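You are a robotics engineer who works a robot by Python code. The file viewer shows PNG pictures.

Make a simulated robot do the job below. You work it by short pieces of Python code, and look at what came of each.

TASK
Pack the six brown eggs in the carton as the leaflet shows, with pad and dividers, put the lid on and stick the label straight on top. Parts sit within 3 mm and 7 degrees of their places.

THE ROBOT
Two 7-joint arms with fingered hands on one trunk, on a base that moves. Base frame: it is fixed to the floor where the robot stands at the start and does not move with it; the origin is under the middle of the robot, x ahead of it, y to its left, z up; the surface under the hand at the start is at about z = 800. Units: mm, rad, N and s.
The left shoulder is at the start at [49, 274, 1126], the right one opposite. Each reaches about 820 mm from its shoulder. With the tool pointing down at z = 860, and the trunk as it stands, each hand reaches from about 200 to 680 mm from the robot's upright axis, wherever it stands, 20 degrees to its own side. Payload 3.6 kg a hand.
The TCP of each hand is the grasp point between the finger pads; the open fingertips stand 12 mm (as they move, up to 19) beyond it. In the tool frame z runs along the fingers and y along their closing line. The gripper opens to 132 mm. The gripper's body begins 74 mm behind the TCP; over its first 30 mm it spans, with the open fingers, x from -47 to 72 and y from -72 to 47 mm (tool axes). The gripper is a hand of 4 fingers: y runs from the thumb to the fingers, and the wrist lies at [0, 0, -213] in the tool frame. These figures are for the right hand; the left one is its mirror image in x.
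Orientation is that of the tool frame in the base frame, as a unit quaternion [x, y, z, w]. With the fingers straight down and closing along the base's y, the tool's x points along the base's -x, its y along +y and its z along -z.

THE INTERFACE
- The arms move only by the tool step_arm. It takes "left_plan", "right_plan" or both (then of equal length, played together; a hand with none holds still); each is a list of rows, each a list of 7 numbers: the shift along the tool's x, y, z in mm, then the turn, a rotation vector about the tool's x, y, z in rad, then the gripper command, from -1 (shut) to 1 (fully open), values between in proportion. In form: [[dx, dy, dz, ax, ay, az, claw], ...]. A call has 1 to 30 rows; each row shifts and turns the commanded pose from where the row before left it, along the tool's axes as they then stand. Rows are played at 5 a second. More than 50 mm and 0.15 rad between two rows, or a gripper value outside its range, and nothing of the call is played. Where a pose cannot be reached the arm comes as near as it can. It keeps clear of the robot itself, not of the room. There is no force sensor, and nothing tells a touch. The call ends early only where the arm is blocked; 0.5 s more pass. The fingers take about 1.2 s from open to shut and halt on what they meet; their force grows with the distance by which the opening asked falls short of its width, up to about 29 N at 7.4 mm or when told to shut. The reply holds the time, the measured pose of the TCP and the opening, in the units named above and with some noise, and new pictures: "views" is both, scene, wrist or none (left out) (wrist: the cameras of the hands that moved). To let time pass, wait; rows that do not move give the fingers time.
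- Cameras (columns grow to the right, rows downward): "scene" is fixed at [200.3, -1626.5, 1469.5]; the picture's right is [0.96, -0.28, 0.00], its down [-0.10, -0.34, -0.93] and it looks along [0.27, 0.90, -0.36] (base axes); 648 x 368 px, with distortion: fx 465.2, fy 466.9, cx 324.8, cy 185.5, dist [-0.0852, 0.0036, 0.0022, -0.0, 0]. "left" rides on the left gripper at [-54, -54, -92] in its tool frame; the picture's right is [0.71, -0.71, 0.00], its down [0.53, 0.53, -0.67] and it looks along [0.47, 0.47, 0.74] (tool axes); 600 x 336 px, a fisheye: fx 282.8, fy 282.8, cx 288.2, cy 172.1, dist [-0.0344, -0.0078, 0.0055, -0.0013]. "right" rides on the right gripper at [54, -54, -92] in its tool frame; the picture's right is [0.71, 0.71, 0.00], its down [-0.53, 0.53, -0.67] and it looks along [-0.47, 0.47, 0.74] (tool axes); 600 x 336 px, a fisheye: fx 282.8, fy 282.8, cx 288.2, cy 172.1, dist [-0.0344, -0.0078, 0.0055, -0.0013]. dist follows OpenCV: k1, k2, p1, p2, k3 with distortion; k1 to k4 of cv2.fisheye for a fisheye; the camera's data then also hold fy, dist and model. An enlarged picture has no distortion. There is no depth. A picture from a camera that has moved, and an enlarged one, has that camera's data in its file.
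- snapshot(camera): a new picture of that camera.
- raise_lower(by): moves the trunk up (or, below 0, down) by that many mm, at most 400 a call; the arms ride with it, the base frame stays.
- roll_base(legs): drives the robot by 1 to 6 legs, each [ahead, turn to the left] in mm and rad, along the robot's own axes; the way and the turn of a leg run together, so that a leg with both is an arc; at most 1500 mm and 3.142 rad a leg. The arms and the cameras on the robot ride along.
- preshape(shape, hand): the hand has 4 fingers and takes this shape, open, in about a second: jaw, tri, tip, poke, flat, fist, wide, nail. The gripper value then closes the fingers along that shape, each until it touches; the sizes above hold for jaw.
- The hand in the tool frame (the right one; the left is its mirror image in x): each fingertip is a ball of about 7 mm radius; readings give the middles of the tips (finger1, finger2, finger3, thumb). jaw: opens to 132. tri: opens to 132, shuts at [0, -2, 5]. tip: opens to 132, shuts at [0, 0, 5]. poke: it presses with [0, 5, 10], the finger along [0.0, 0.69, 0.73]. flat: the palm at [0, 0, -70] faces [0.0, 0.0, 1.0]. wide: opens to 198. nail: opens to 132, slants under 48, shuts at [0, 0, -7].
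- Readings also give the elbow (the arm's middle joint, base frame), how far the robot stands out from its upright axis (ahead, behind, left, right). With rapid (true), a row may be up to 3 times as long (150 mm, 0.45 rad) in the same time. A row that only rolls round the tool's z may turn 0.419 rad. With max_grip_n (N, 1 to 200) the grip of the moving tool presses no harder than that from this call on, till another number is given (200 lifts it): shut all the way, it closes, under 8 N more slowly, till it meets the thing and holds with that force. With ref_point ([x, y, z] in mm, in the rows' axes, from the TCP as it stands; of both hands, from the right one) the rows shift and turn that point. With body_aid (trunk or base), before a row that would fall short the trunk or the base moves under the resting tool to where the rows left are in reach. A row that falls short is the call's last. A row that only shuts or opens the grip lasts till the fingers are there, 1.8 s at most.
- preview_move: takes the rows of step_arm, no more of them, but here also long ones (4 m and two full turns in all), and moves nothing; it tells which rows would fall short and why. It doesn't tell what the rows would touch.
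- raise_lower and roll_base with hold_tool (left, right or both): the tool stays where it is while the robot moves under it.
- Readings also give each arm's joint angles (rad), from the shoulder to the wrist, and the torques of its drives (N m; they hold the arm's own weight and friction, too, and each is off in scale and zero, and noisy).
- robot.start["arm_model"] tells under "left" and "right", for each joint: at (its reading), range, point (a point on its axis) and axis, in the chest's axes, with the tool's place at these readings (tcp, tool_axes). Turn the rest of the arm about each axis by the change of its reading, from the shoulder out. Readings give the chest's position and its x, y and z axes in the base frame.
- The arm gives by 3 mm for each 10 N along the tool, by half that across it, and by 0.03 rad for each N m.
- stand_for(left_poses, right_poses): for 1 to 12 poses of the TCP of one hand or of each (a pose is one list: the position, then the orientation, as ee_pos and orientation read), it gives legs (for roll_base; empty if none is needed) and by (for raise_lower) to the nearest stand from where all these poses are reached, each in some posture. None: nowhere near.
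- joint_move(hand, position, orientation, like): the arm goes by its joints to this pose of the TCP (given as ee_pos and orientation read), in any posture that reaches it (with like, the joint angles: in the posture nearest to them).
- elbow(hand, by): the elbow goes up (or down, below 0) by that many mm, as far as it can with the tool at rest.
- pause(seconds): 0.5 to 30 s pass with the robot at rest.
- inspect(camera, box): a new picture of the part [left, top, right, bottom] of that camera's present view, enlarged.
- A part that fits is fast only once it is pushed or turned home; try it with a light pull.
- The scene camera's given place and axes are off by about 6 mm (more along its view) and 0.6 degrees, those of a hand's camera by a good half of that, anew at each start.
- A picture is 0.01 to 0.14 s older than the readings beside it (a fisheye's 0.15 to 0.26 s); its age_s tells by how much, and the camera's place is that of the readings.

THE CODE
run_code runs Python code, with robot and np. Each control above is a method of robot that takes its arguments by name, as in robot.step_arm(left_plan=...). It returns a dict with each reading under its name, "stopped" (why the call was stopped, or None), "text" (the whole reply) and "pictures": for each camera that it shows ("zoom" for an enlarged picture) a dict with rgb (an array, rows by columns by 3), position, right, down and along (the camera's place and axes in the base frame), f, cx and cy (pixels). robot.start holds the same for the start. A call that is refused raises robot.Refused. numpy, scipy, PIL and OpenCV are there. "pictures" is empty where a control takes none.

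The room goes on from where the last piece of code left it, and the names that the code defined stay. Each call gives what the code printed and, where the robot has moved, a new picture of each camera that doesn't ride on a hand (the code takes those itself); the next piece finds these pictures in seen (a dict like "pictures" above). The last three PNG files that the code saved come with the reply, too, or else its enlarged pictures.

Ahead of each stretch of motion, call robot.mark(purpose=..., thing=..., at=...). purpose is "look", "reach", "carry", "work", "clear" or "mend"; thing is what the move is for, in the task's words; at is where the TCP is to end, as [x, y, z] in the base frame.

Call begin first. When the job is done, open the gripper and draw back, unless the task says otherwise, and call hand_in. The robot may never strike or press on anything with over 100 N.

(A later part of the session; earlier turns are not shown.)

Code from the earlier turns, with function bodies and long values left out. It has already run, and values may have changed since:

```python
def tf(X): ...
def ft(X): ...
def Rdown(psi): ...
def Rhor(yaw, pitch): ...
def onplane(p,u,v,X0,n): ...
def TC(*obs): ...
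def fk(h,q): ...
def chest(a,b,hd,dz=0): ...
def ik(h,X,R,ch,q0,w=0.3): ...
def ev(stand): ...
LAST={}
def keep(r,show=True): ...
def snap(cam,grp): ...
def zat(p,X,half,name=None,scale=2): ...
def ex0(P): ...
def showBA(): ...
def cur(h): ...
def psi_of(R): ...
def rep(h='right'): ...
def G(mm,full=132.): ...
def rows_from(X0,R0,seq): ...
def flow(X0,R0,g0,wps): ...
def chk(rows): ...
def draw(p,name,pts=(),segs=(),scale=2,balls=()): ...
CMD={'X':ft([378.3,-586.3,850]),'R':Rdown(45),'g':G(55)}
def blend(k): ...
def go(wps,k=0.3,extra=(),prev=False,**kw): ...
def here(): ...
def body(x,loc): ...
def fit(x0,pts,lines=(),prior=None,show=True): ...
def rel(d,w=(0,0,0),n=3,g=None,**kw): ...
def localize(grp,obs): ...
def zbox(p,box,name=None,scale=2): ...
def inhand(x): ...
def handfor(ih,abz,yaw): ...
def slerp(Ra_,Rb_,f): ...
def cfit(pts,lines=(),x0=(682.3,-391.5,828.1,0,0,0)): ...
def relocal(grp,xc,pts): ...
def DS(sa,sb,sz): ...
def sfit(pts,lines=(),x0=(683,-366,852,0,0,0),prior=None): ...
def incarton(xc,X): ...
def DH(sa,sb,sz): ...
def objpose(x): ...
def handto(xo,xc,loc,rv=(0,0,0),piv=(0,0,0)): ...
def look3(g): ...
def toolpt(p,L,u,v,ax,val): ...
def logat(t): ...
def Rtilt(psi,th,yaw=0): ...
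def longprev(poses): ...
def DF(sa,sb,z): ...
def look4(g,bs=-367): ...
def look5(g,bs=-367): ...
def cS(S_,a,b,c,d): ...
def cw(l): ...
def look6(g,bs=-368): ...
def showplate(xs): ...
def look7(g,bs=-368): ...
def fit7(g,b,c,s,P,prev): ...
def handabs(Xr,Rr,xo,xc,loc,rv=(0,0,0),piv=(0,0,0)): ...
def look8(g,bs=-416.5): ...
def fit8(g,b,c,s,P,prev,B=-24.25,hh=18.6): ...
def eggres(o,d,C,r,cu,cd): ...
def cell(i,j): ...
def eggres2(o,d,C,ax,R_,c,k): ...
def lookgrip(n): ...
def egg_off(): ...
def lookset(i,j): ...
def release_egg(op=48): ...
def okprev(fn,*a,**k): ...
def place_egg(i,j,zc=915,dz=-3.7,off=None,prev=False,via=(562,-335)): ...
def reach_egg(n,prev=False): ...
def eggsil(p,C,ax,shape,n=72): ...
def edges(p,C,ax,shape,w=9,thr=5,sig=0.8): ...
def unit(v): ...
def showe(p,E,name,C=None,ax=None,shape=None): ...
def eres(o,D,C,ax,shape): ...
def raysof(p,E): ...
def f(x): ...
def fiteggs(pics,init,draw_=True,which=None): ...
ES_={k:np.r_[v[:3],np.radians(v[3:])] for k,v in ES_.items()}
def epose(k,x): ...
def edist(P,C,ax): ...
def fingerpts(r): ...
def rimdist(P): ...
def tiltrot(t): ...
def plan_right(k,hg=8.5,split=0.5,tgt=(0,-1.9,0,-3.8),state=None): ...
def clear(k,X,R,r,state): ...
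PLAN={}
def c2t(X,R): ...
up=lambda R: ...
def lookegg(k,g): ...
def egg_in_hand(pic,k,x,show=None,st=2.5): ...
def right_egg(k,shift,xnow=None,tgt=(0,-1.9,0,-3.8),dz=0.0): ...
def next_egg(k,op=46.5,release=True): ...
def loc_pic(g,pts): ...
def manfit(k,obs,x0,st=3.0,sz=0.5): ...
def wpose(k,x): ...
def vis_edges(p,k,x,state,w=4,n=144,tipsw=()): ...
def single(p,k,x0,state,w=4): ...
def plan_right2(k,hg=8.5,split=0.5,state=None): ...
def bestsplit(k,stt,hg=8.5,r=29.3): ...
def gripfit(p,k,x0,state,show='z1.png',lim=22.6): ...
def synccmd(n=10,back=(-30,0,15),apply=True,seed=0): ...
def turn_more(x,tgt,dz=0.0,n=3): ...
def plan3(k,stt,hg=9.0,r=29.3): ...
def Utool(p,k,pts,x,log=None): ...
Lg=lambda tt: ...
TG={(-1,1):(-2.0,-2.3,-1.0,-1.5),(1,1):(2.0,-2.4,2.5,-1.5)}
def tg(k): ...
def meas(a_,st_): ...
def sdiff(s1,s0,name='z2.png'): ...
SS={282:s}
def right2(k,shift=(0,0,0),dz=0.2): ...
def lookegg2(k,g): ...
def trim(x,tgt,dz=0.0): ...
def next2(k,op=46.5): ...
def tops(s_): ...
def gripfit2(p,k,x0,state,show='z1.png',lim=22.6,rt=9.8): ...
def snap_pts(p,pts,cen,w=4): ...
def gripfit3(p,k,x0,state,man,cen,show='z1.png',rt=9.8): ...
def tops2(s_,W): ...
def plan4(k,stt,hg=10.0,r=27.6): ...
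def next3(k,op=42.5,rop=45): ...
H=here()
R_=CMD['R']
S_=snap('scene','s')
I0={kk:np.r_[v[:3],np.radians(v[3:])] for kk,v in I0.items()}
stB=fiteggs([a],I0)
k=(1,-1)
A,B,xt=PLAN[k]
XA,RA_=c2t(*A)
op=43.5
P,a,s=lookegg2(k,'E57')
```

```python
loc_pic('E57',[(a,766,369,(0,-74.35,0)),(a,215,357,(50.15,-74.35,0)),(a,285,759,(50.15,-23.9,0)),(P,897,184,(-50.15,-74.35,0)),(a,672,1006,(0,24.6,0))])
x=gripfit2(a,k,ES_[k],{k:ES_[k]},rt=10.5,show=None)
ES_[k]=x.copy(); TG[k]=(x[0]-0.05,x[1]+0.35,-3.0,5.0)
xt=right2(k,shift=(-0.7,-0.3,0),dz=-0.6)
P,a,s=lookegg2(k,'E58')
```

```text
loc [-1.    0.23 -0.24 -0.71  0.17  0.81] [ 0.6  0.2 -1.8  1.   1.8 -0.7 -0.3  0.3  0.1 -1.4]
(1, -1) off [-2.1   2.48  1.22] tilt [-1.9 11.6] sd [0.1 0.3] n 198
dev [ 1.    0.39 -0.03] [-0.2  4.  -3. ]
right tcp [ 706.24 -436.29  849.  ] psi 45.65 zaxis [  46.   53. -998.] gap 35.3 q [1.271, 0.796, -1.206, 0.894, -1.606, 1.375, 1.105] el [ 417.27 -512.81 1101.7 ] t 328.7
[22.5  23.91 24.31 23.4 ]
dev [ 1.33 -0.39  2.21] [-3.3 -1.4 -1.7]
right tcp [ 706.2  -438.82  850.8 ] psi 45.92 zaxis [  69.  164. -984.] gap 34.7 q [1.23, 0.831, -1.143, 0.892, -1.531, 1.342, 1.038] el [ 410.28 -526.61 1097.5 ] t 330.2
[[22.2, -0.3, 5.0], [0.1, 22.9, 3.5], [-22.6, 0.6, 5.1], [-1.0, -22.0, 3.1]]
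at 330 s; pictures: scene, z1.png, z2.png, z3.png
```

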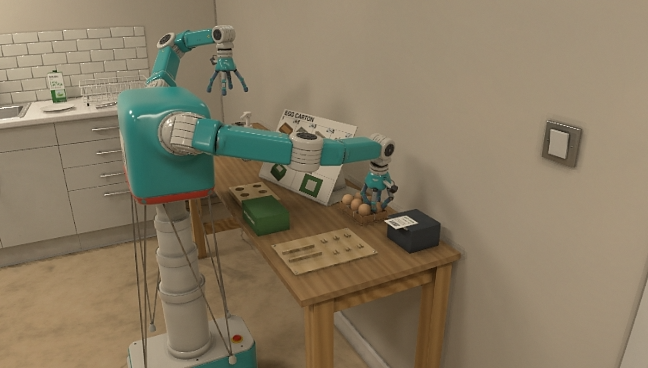

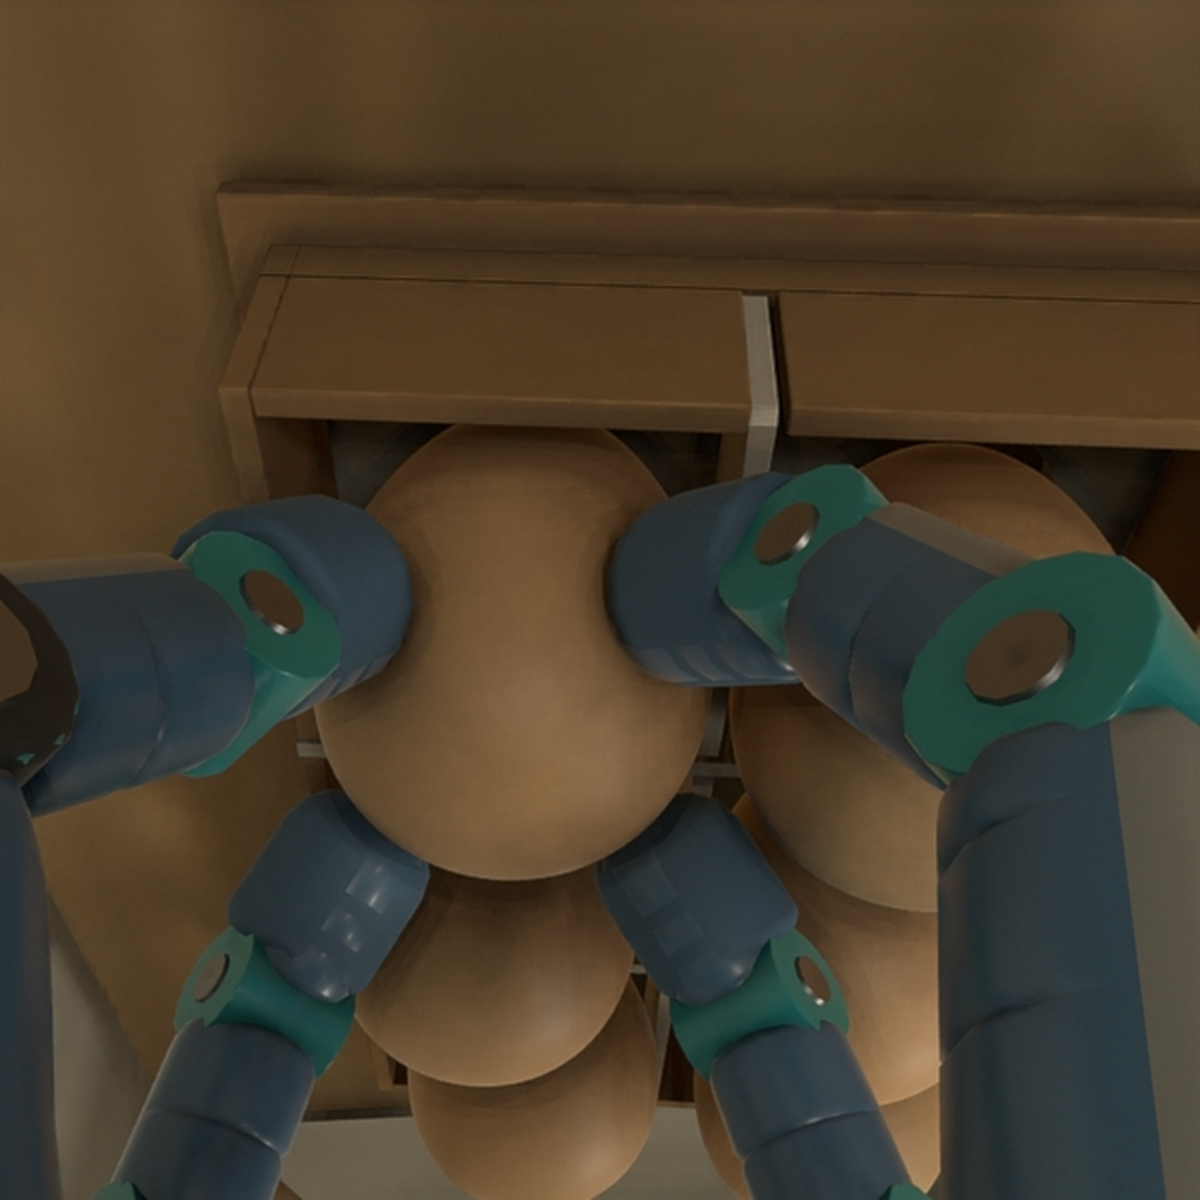

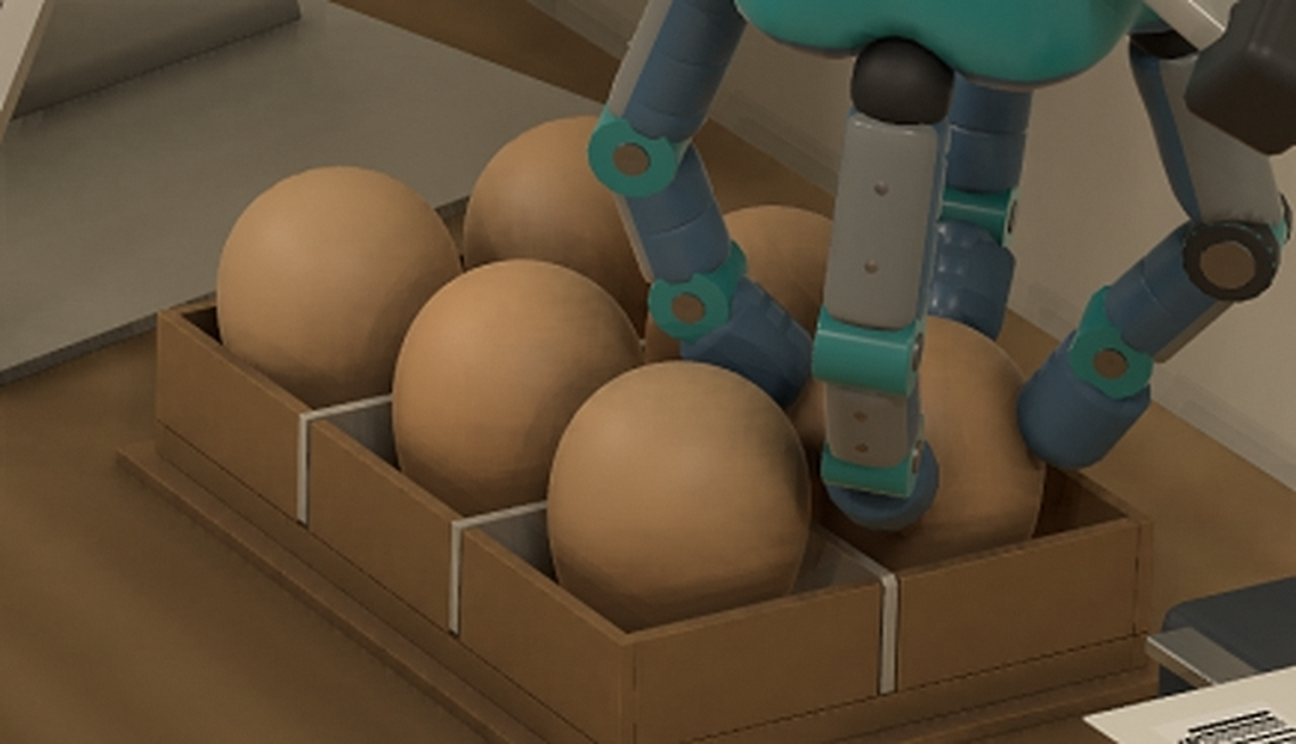

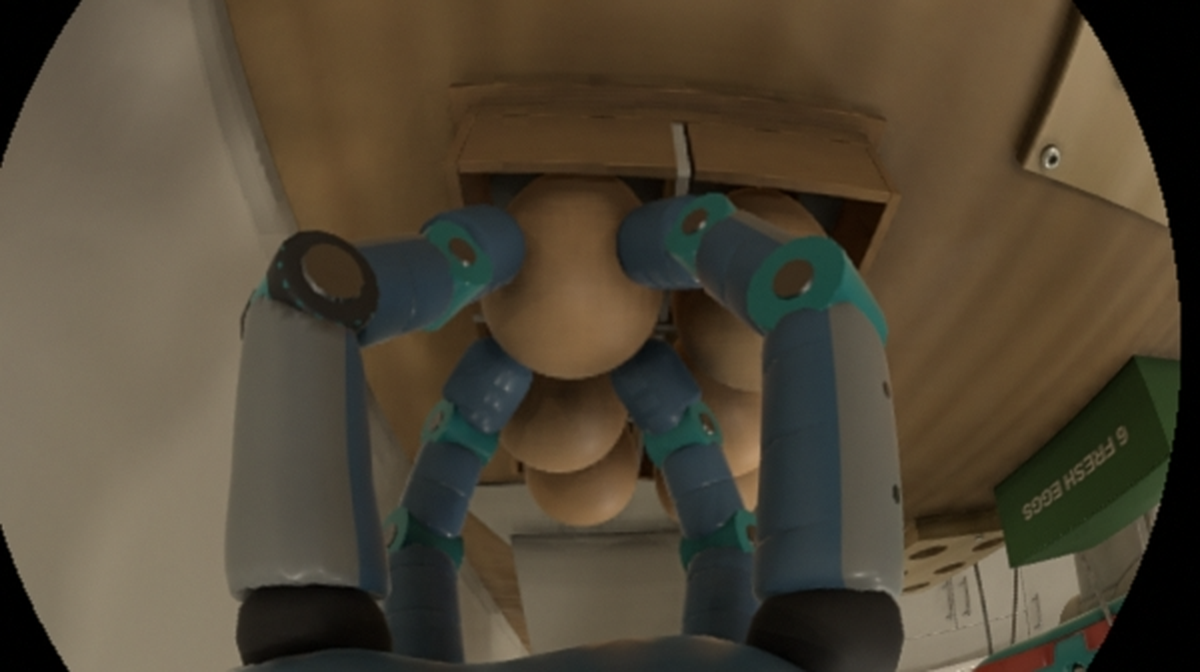

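```python
loc_pic('E58',[(a,767,404,(0,-74.35,0)),(a,219,386,(50.15,-74.35,0)),(a,297,749,(50.15,-23.9,0)),(P,901,194,(-50.15,-74.35,0))])
xx=np.r_[-1.3,1.8,1.8,np.radians([-2,4])]
x=gripfit3(a,k,xx,{k:xx},[(378,494),(395,475),(415,454),(436,436),(622,440),(640,460),(656,481)],(513,660),rt=10.5)
```

```text
loc [-0.38 -0.13 -0.17 -0.65  0.32  0.39] [ 0.5  0.3 -1.3  0.3  1.7 -1.8 -0.3  0.1]
(1, -1) off [-1.57  1.36  1.62] tilt [1.6 7.5] sd [0.1 0.6] n 81
at 330 s; pictures: z1.png
```

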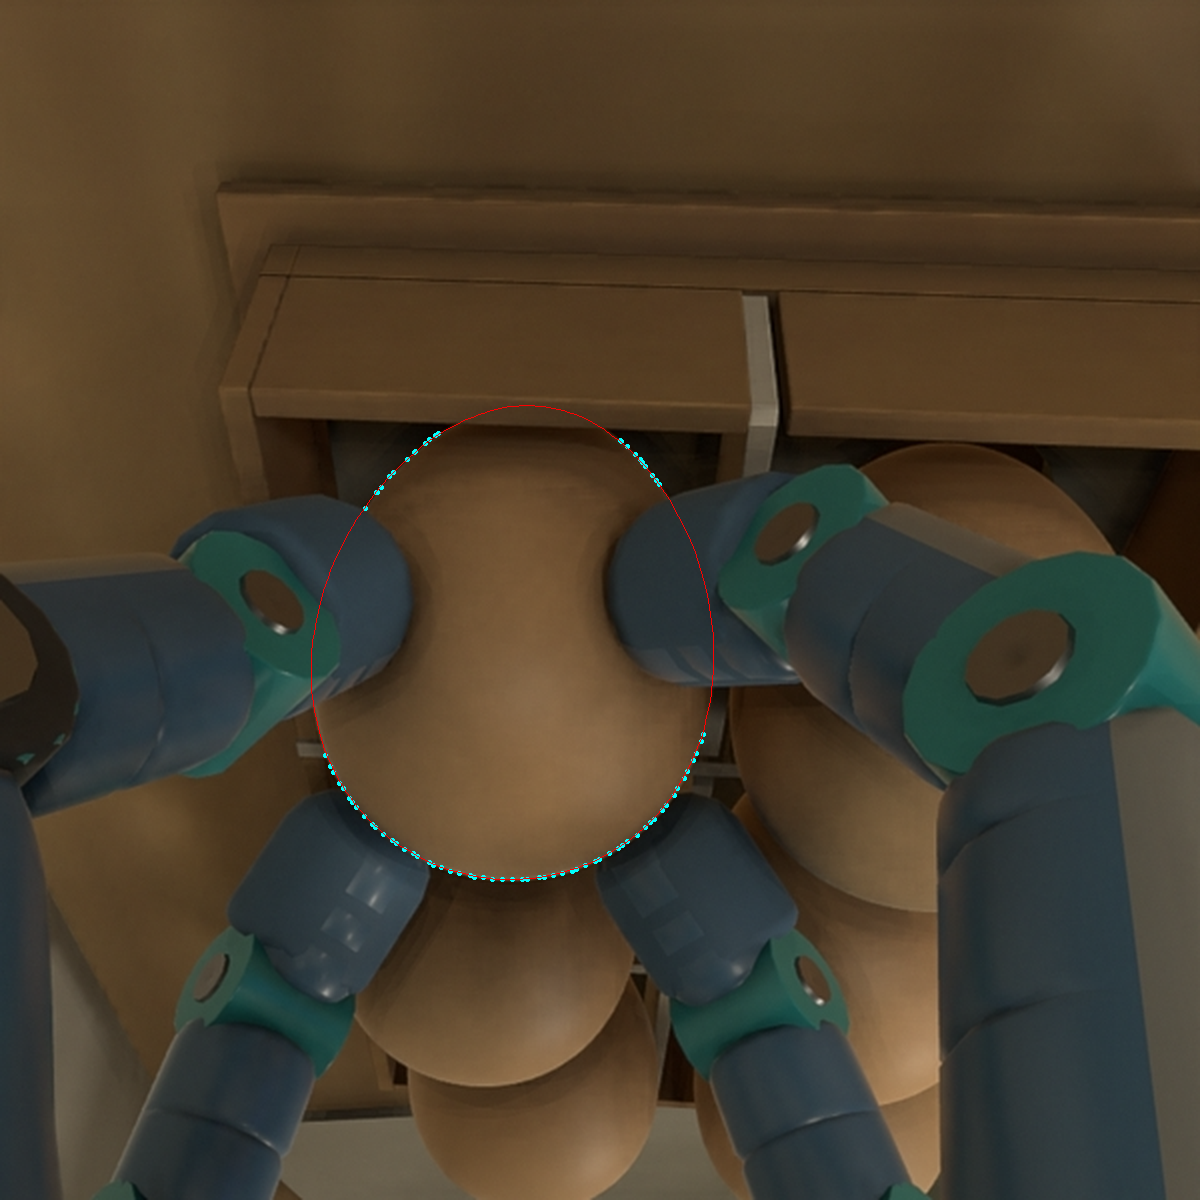

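```python
ES_[(1,0)]=np.r_[2.3,2.3,1.6,np.radians([5,7])]; ES_[(1,1)]=np.r_[-2.2,2.2,1.6,np.radians([-4,7])]
ES_[k]=np.r_[-1.7,2.2,1.5,np.radians([1.3,9.2])]; TG[k]=(-1.9,2.7,-3.0,3.5); plan4(k,ES_,hg=8.6,r=27.0)
A,B,xt=PLAN[k]; XA,RA_=c2t(*A); print(XA,psi_of(RA_),up(RA_))
robot.mark(purpose='mend',thing='egg',at=list(map(float,ft(XA))))
blend(0.6)
go([],k=0,extra=[G(41)])
go([(XA-[0.6,0,0.3],RA_,G(41),3)],k=0,extra=[G(41)]*2); print(LAST['right_fingertips'])
P,a,s=lookegg2(k,'E59')
```

```text
(1, -1) (-1.9, 2.7, -3.0, 3.5) clear 2.8 (0, 3, 3) [[ 4.4  3.3  4.6 38.3  3.3  2.8  5.6 38. ]
 [ 9.5  7.3  5.3  8.1  6.4  8.2  9.1  8.3]]
[ 707.48 -435.56  847.9 ] 45.898988992994674 [0.05 0.05 1.  ]
dev [-0.11  0.26 -0.32] [ 0.6  0.1 -0.6]
right tcp [ 705.56 -438.41  849.6 ] psi 45.93 zaxis [  68.  166. -984.] gap 40.5 q [1.229, 0.829, -1.143, 0.892, -1.531, 1.34, 1.037] el [ 408.65 -528.36 1097.1 ] t 331.5
dev [-0.71 -1.13 -0.2 ] [ 2.9 -6.8  0.1]
right tcp [ 706.17 -436.69  847.4 ] psi 45.90 zaxis [ -45.  -50. -998.] gap 41.0 q [1.335, 0.667, -1.267, 0.689, -1.634, 1.478, 1.049] el [ 433.31 -472.28 1105.  ] t 332.6
[[24.5, -0.4, 5.5], [-0.1, 24.9, 4.9], [-26.1, 0.1, 5.0], [0.4, -26.7, 4.6]]
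at 333 s; pictures: scene, z1.png, z2.png, z3.png
```

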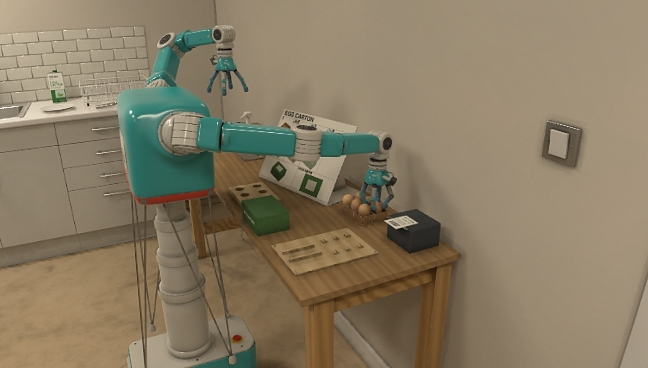

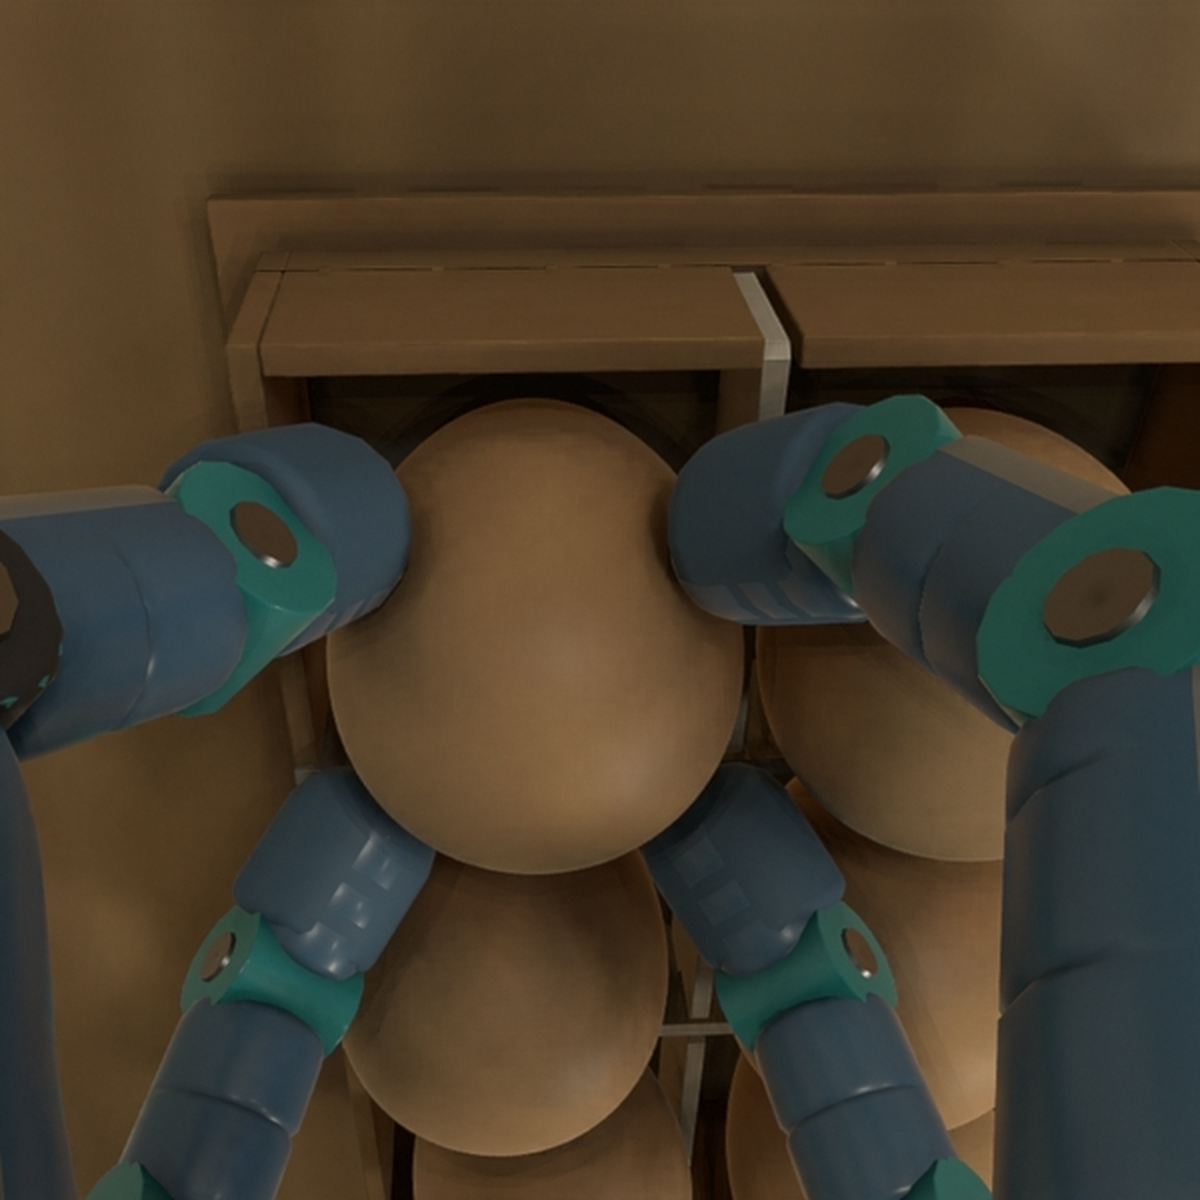

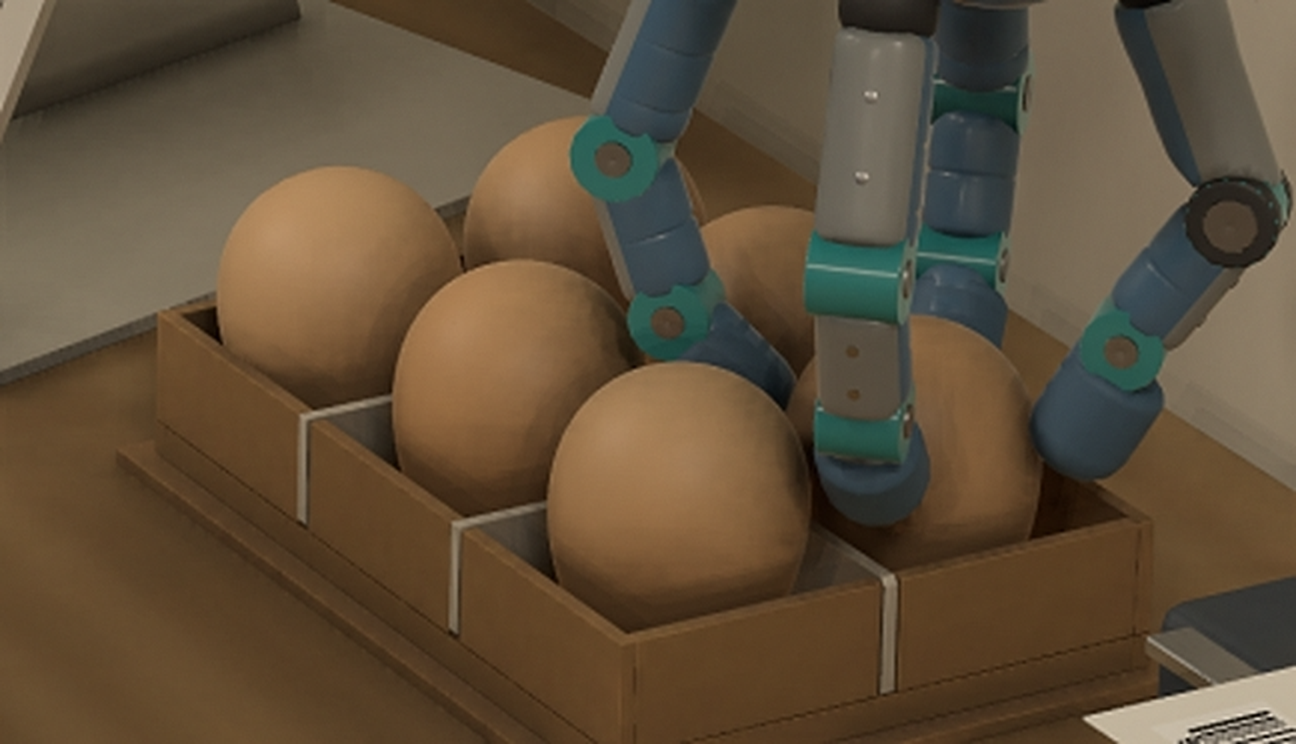

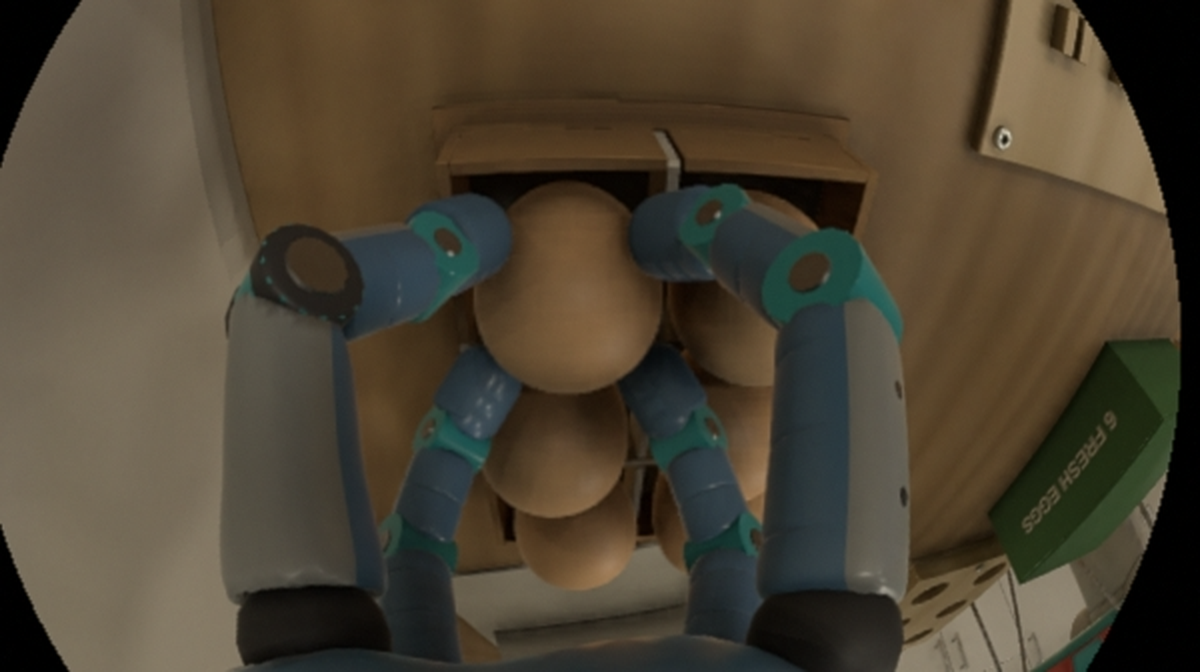

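```python
loc_pic('E59',[(a,781,338,(0,-74.35,0)),(a,227,346,(50.15,-74.35,0)),(a,698,1028,(0.3,24.6,0)),(P,877,173,(-50.15,-74.35,0))])
x=gripfit2(a,k,ES_[k],{k:ES_[k]},rt=10.5,show=None)
ES_[k]=x.copy(); TG[k]=(-2.1,2.6,-2.8,4.2)
xt=right2(k,shift=(0.8,0.3,0),dz=-0.3)
P,a,s=lookegg2(k,'E60')
```

```text
loc [ 0.6   0.36  0.3  -0.12 -0.6  -0.32] [ 0.9 -0.1 -1.2  1.  -0.7 -1.1  0.7  0.2]
(1, -1) off [-1.38  2.57  1.27] tilt [ 1.4 11.9] sd [0.2 0.3] n 212
dev [-0.05  0.55  0.9 ] [ 2.9 -6.8  0.1]
right tcp [ 707.63 -434.71  848.5 ] psi 45.90 zaxis [ -45.  -50. -998.] gap 35.4 q [1.337, 0.663, -1.267, 0.682, -1.634, 1.478, 1.044] el [ 433.8  -472.97 1106.5 ] t 333.5
[23.7  24.12 24.8  24.4 ]
dev [-0.66  0.22  0.01] [ 1.1  0.2 -0.7]
right tcp [ 705.01 -437.5   847.7 ] psi 46.05 zaxis [  19.   84. -996.] gap 35.4 q [1.272, 0.773, -1.194, 0.824, -1.571, 1.398, 1.045] el [ 417.9  -505.72 1102.3 ] t 335.2
[[24.0, 0.0, 4.6], [-1.0, 24.1, 4.9], [-24.8, 0.3, 4.4], [-0.3, -24.4, 5.1]]
at 336 s; pictures: scene, z1.png, z2.png, z3.png
```

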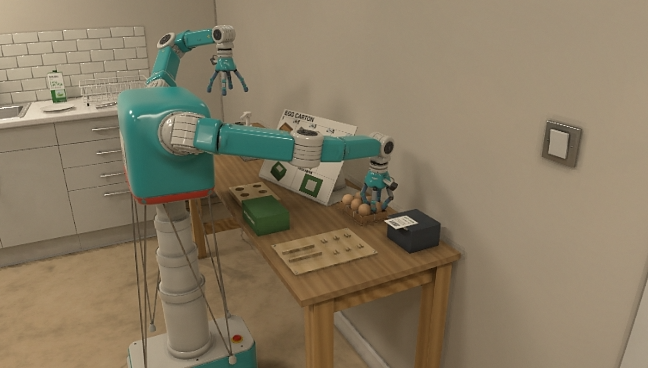

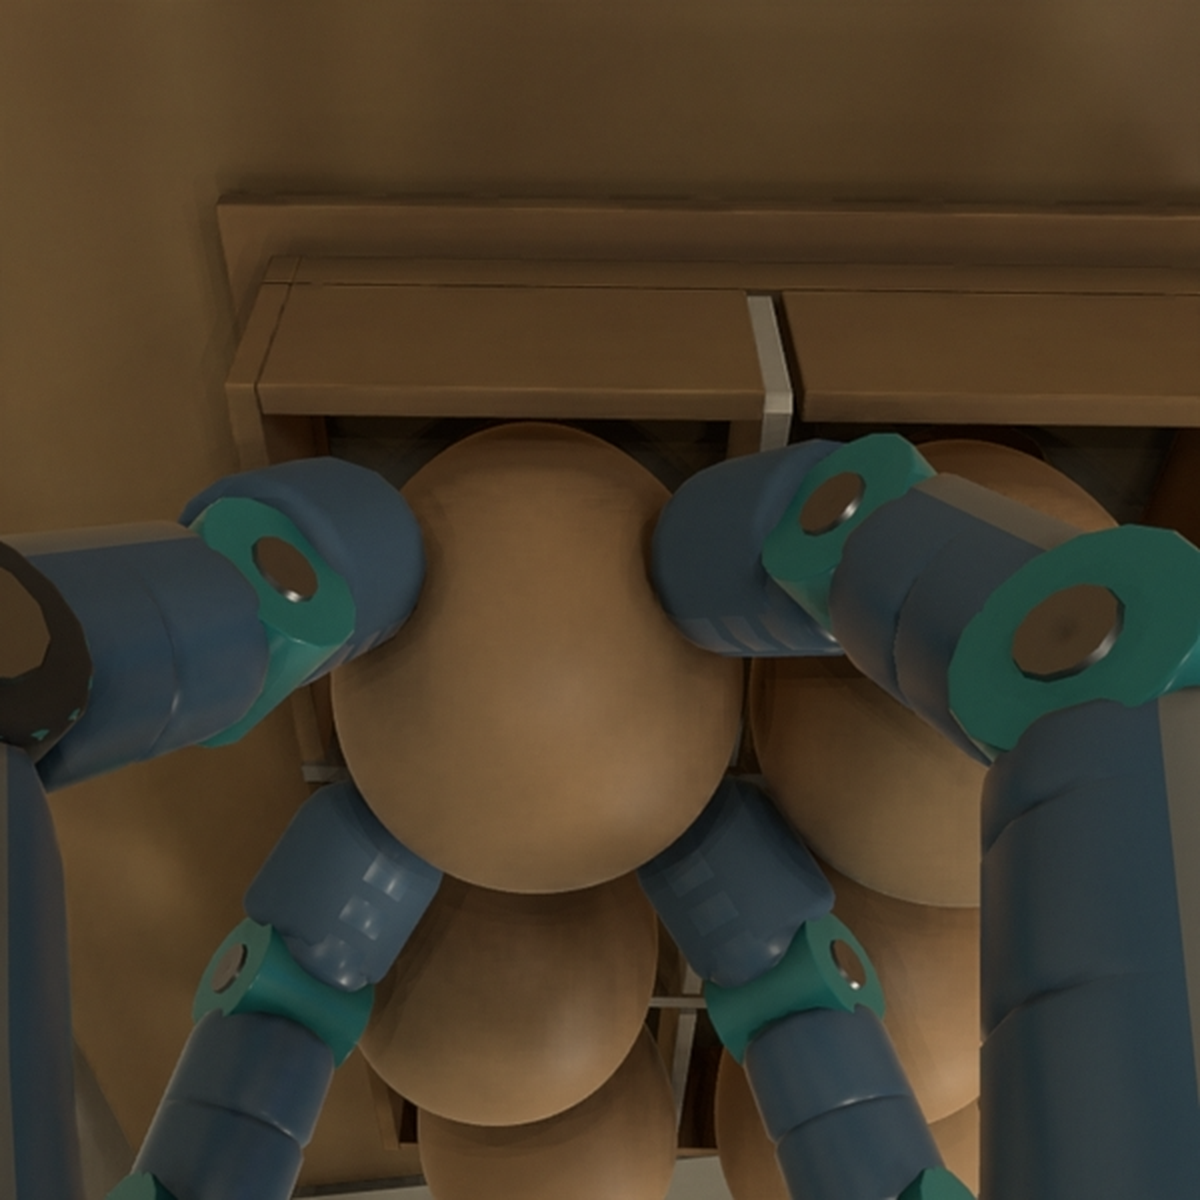

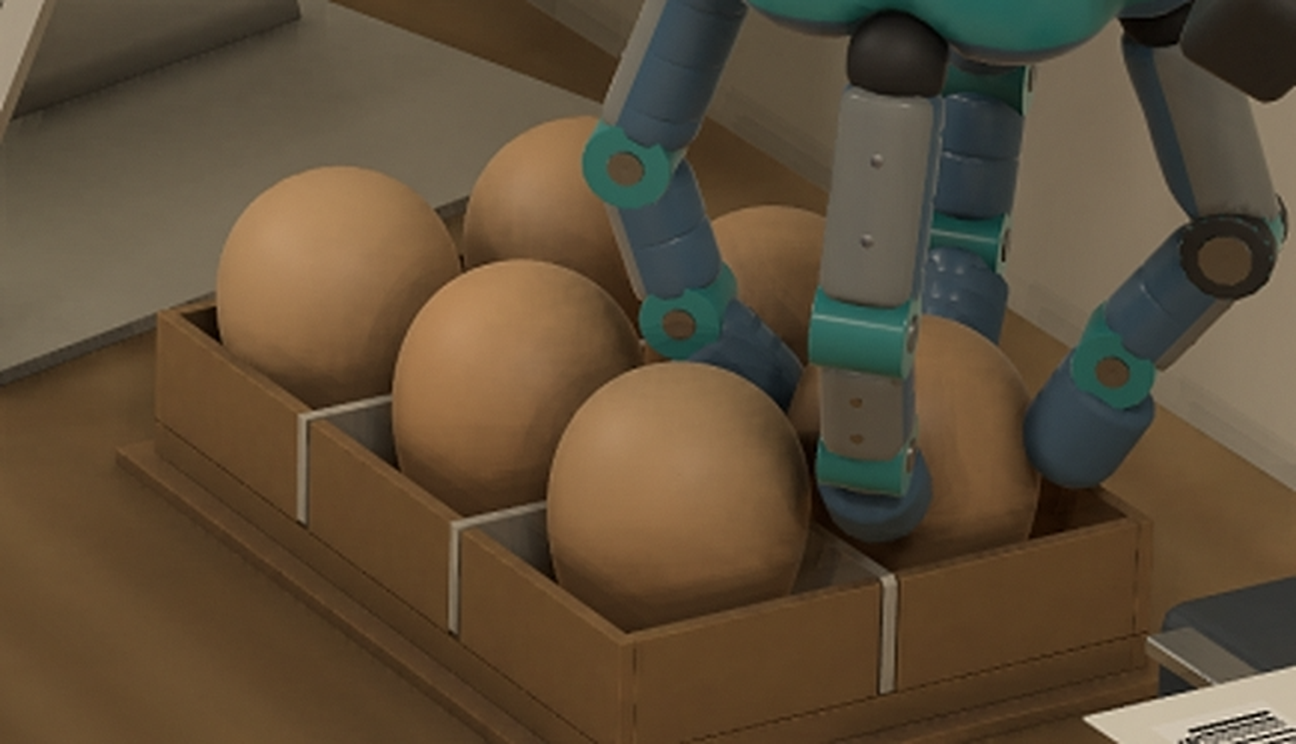

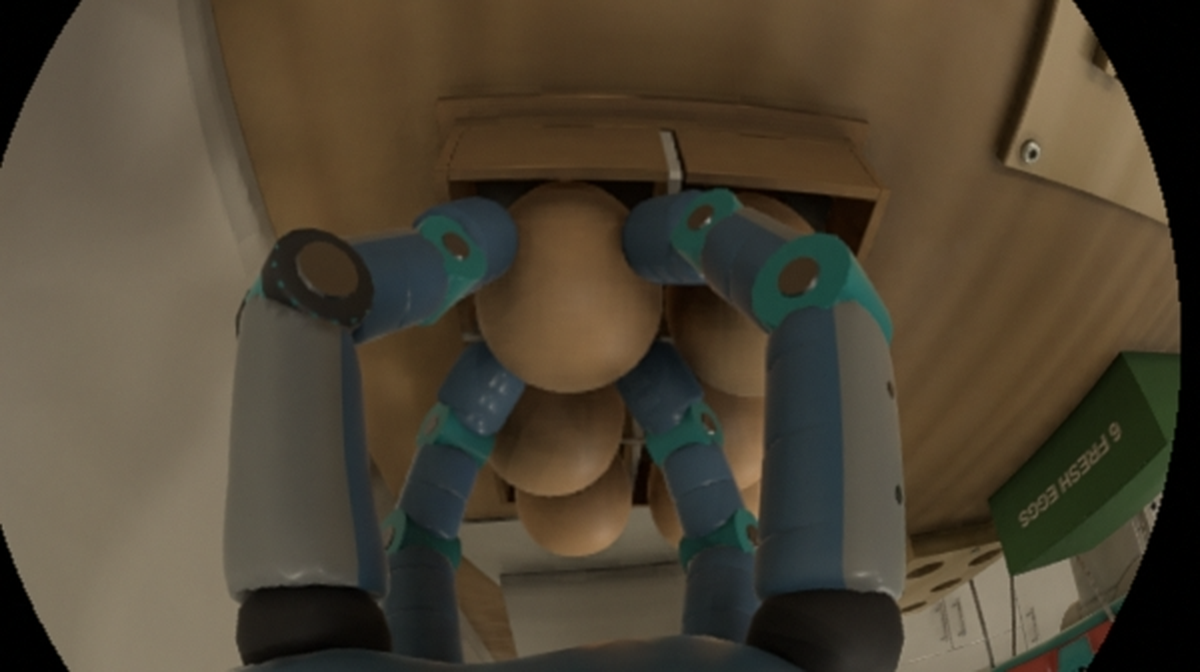

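```python
loc_pic('E60',[(a,782,390,(0,-74.35,0)),(a,225,381,(50.15,-74.35,0)),(a,302,772,(50.15,-23.9,0)),(P,889,189,(-50.15,-74.35,0)),(a,687,1002,(0.3,24.7,0))])
x=gripfit2(a,k,xt,{k:xt},rt=10.5,show=None)
```

```text
loc [ 0.37 -1.71 -0.06 -1.4  -0.49  0.18] [ 0.4 -0.6 -3.1  1.   0.3 -0.4  1.1  0.5 -0.1 -0.9]
(1, -1) off [-2.05  2.37  1.3 ] tilt [-3.   4.5] sd [0.2 0.4] n 186
at 336 s; pictures: none, as the robot has not moved
```

```python
ok=release_egg(44.5)
t=np.array(LAST['right_fingertips']); rad=np.hypot(t[:,0],t[:,1])
if rad.min()>26.3:
    H=here(); R_=CMD['R']
    robot.mark(purpose='reach',thing='lid',at=list(map(float,ft((359.7,-310,845)))))
    go([(H+26*up(R_),R_,G(44.5),3),((680,-432,893),Rdown(32),G(60),3),((615,-420,900),Rdown(5),G(125),5)],k=0.3,extra=[G(125)]*2)
    P=snap('right','E61'); a=zat(P,ft([683,-392,830]),108,'z1.png'); S_=snap('scene','s'); s=zat(S_,ft([683,-392,835]),18,'z2.png'); SS[LAST['t']]=s
```

```text
dev [-0.82 -0.16 -0.59] [ 0.5  2.1 -1.5]
right tcp [ 704.84 -437.87  847.1 ] psi 45.99 zaxis [  17.   83. -996.] gap 42.9 q [1.272, 0.771, -1.194, 0.822, -1.571, 1.398, 1.044] el [ 419.84 -510.32 1102.3 ] t 336.9
radii [29.2  28.7  28.61 29.2 ]
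dev [-0.96 -0.73 -0.3 ] [-2.1 -1.9  5.9]
right tcp [ 614.04 -420.73  899.7 ] psi 5.34 zaxis [    2.    -2. -1000.] gap 126.0 q [1.262, 1.072, -1.194, 1.513, -1.595, 1.492, 2.176] el [ 373.73 -582.74 1136.9 ] t 339.9
at 340 s; pictures: scene, z1.png, z2.png
```

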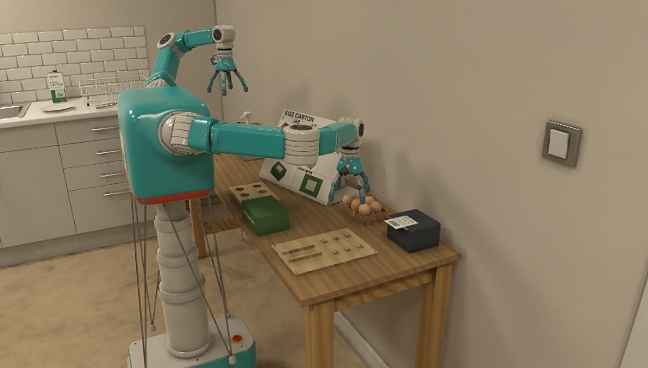

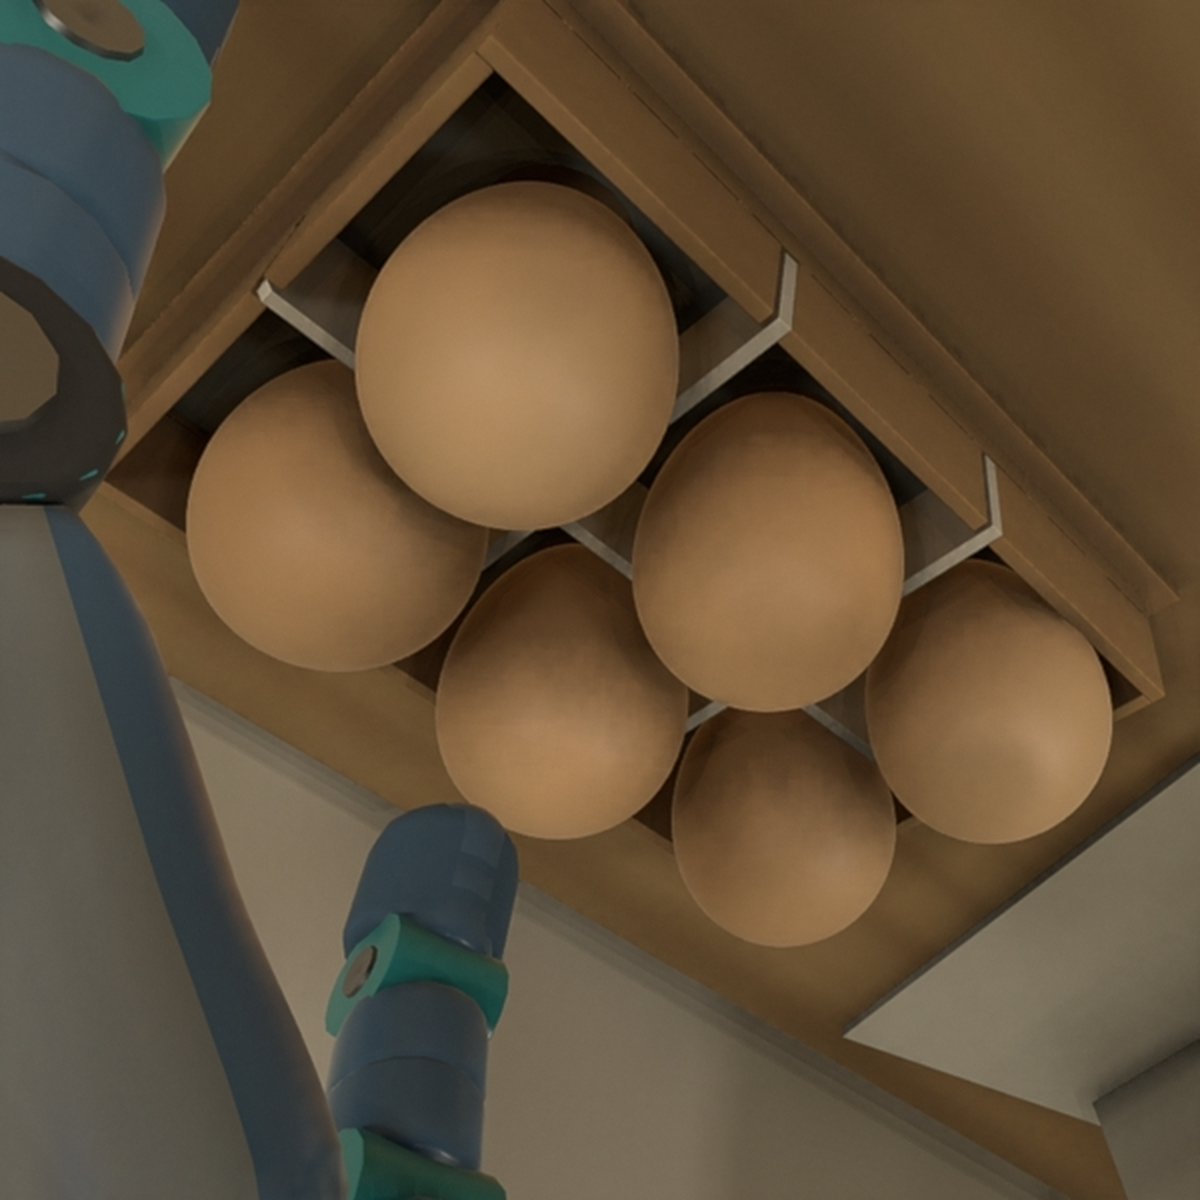

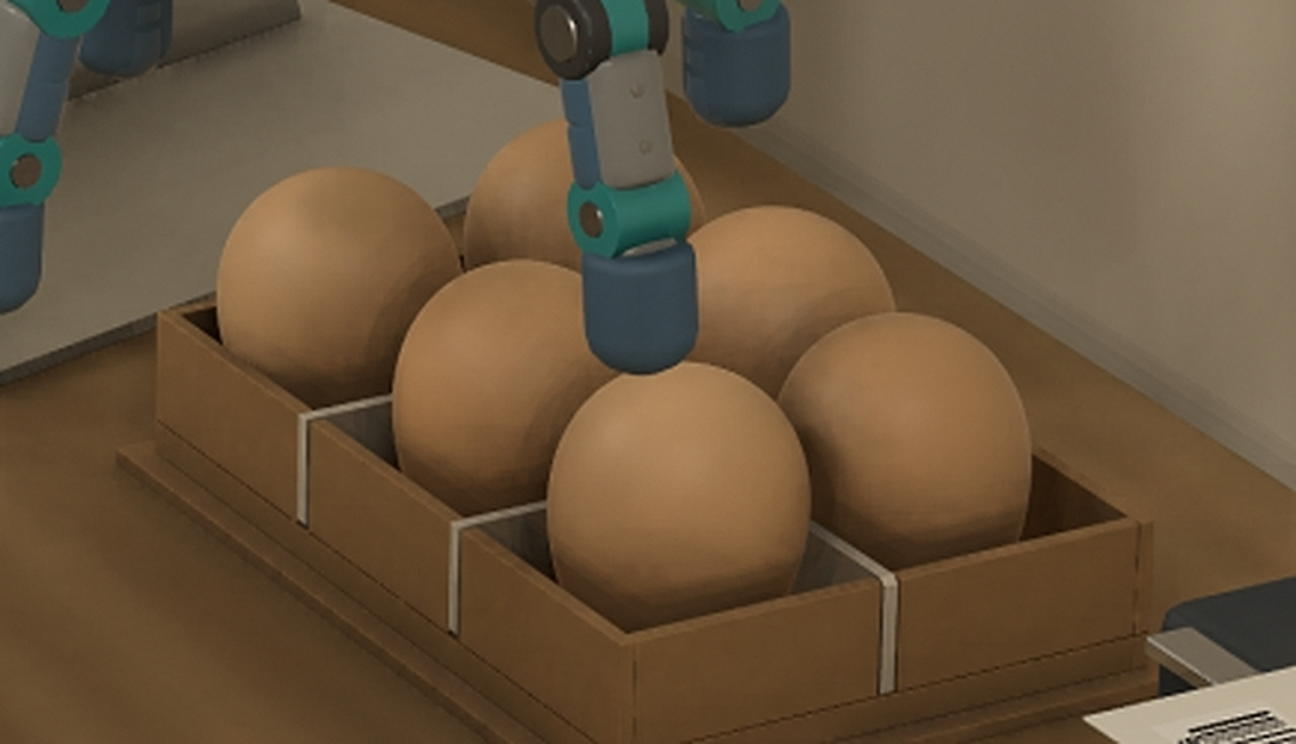

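```python
loc_pic('E61',[(a,784,323,(-50.15,-23.7,0)),(a,994,531,(-50.15,24.8,0)),(a,1165,694,(-50.15,74.35,0)),(a,477,48,(-50.15,-74.35,0))])
I0={(-1,-1):(2.6,2.7,1.7,3.5,3),(1,-1):(-2.1,2.6,1.7,-3,5),(-1,0):(2.3,2.3,1.5,7,7),(-1,1):(-2.2,2.2,1.6,-4,6),(1,0):(2.3,2.6,1.6,4.4,7),(1,1):(-2.3,2.2,1.6,-4,7)}
I0={kk:np.r_[v[:3],np.radians(v[3:])] for kk,v in I0.items()}
stB=fiteggs([a],I0,draw_=False); print(); o3=meas(a,stB)
z1=zat(S_,ft(cw(np.array([0,-74.35,-10]))),6,'z1.png'); z2=zat(P,ft(cw(np.array([-50,0,-8]))),55,'z2.png'); z3=zat(P,ft(cw(np.array([0,-74.35,-4]))),25,'z3.png')
```

```text
loc [-0.06  0.07 -0.14  0.26  0.21 -1.19] [-0.7  1.8  0.1  0.1 -1.1  0.1  5.6 -3. ]
(-1, -1) off [1.42 2.86 2.24] |3.2| tilt deg [4.  4.3] |5.9| sd [0.4 0.4] at hole [-0.2  1.2] [72] res 0.05
(1, -1) off [-3.66  2.65  2.  ] |4.5| tilt deg [-7.3  8.9] |11.5| sd [1.2 0.8] at hole [-0.8 -0.8] [52] res 0.03
(-1, 0) off [0.83 1.84 2.23] |2.0| tilt deg [7.3 7.5] |10.5| sd [0.4 0.4] at hole [-2.  -1.1] [71] res 0.04
(-1, 1) off [-3.52  1.57  2.35] |3.8| tilt deg [-5.3  7.9] |9.5| sd [1.1 1.8] at hole [-1.4 -1.5] [46] res 0.05
(1, 0) off [1.6  2.   1.87] |2.6| tilt deg [3.9 9. ] |9.8| sd [0.7 0.5] at hole [ 0.1 -1.4] [51] res 0.04
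(1, 1) off [-4.38  1.12  2.47] |4.5| tilt deg [-4.9  8.2] |9.6| sd [5.2 2.7] at hole [-2.4 -2.1] [42] res 0.03

(-1, -1) [1.55 2.92 2.02] [4.2 4.2] 0.03 [ 0.38 -0.92] [-2.3  0.2  5.5  0.2]
(1, -1) [-3.77  2.67  2.08] [-7.7  8.4] 0.02 [ 0.27 -0.96] [-10.2   0.4  -5.2   0.4]
(-1, 0) [0.84 1.86 2.19] [7.3 7.2] 0.01 [ 0.67 -0.74] [-0.5  0.1 10.3  0.2]
(-1, 1) [-3.56  1.55  2.41] [-5.8  7.1] -0.0 [ 0.83 -0.56] [-8.7  0.6  2.7  0.5]
(1, 0) [1.34 1.88 2.06] [3.5 8.5] 0.0 [ 0.5  -0.86] [-5.6  0.3  7.3  0.4]
(1, 1) [-4.51  0.99  2.51] [-4.3  9. ] 0.01 [ 0.7  -0.72] [-9.4  0.6  3.2  2.2]
at 340 s; pictures: z1.png, z2.png, z3.png
```

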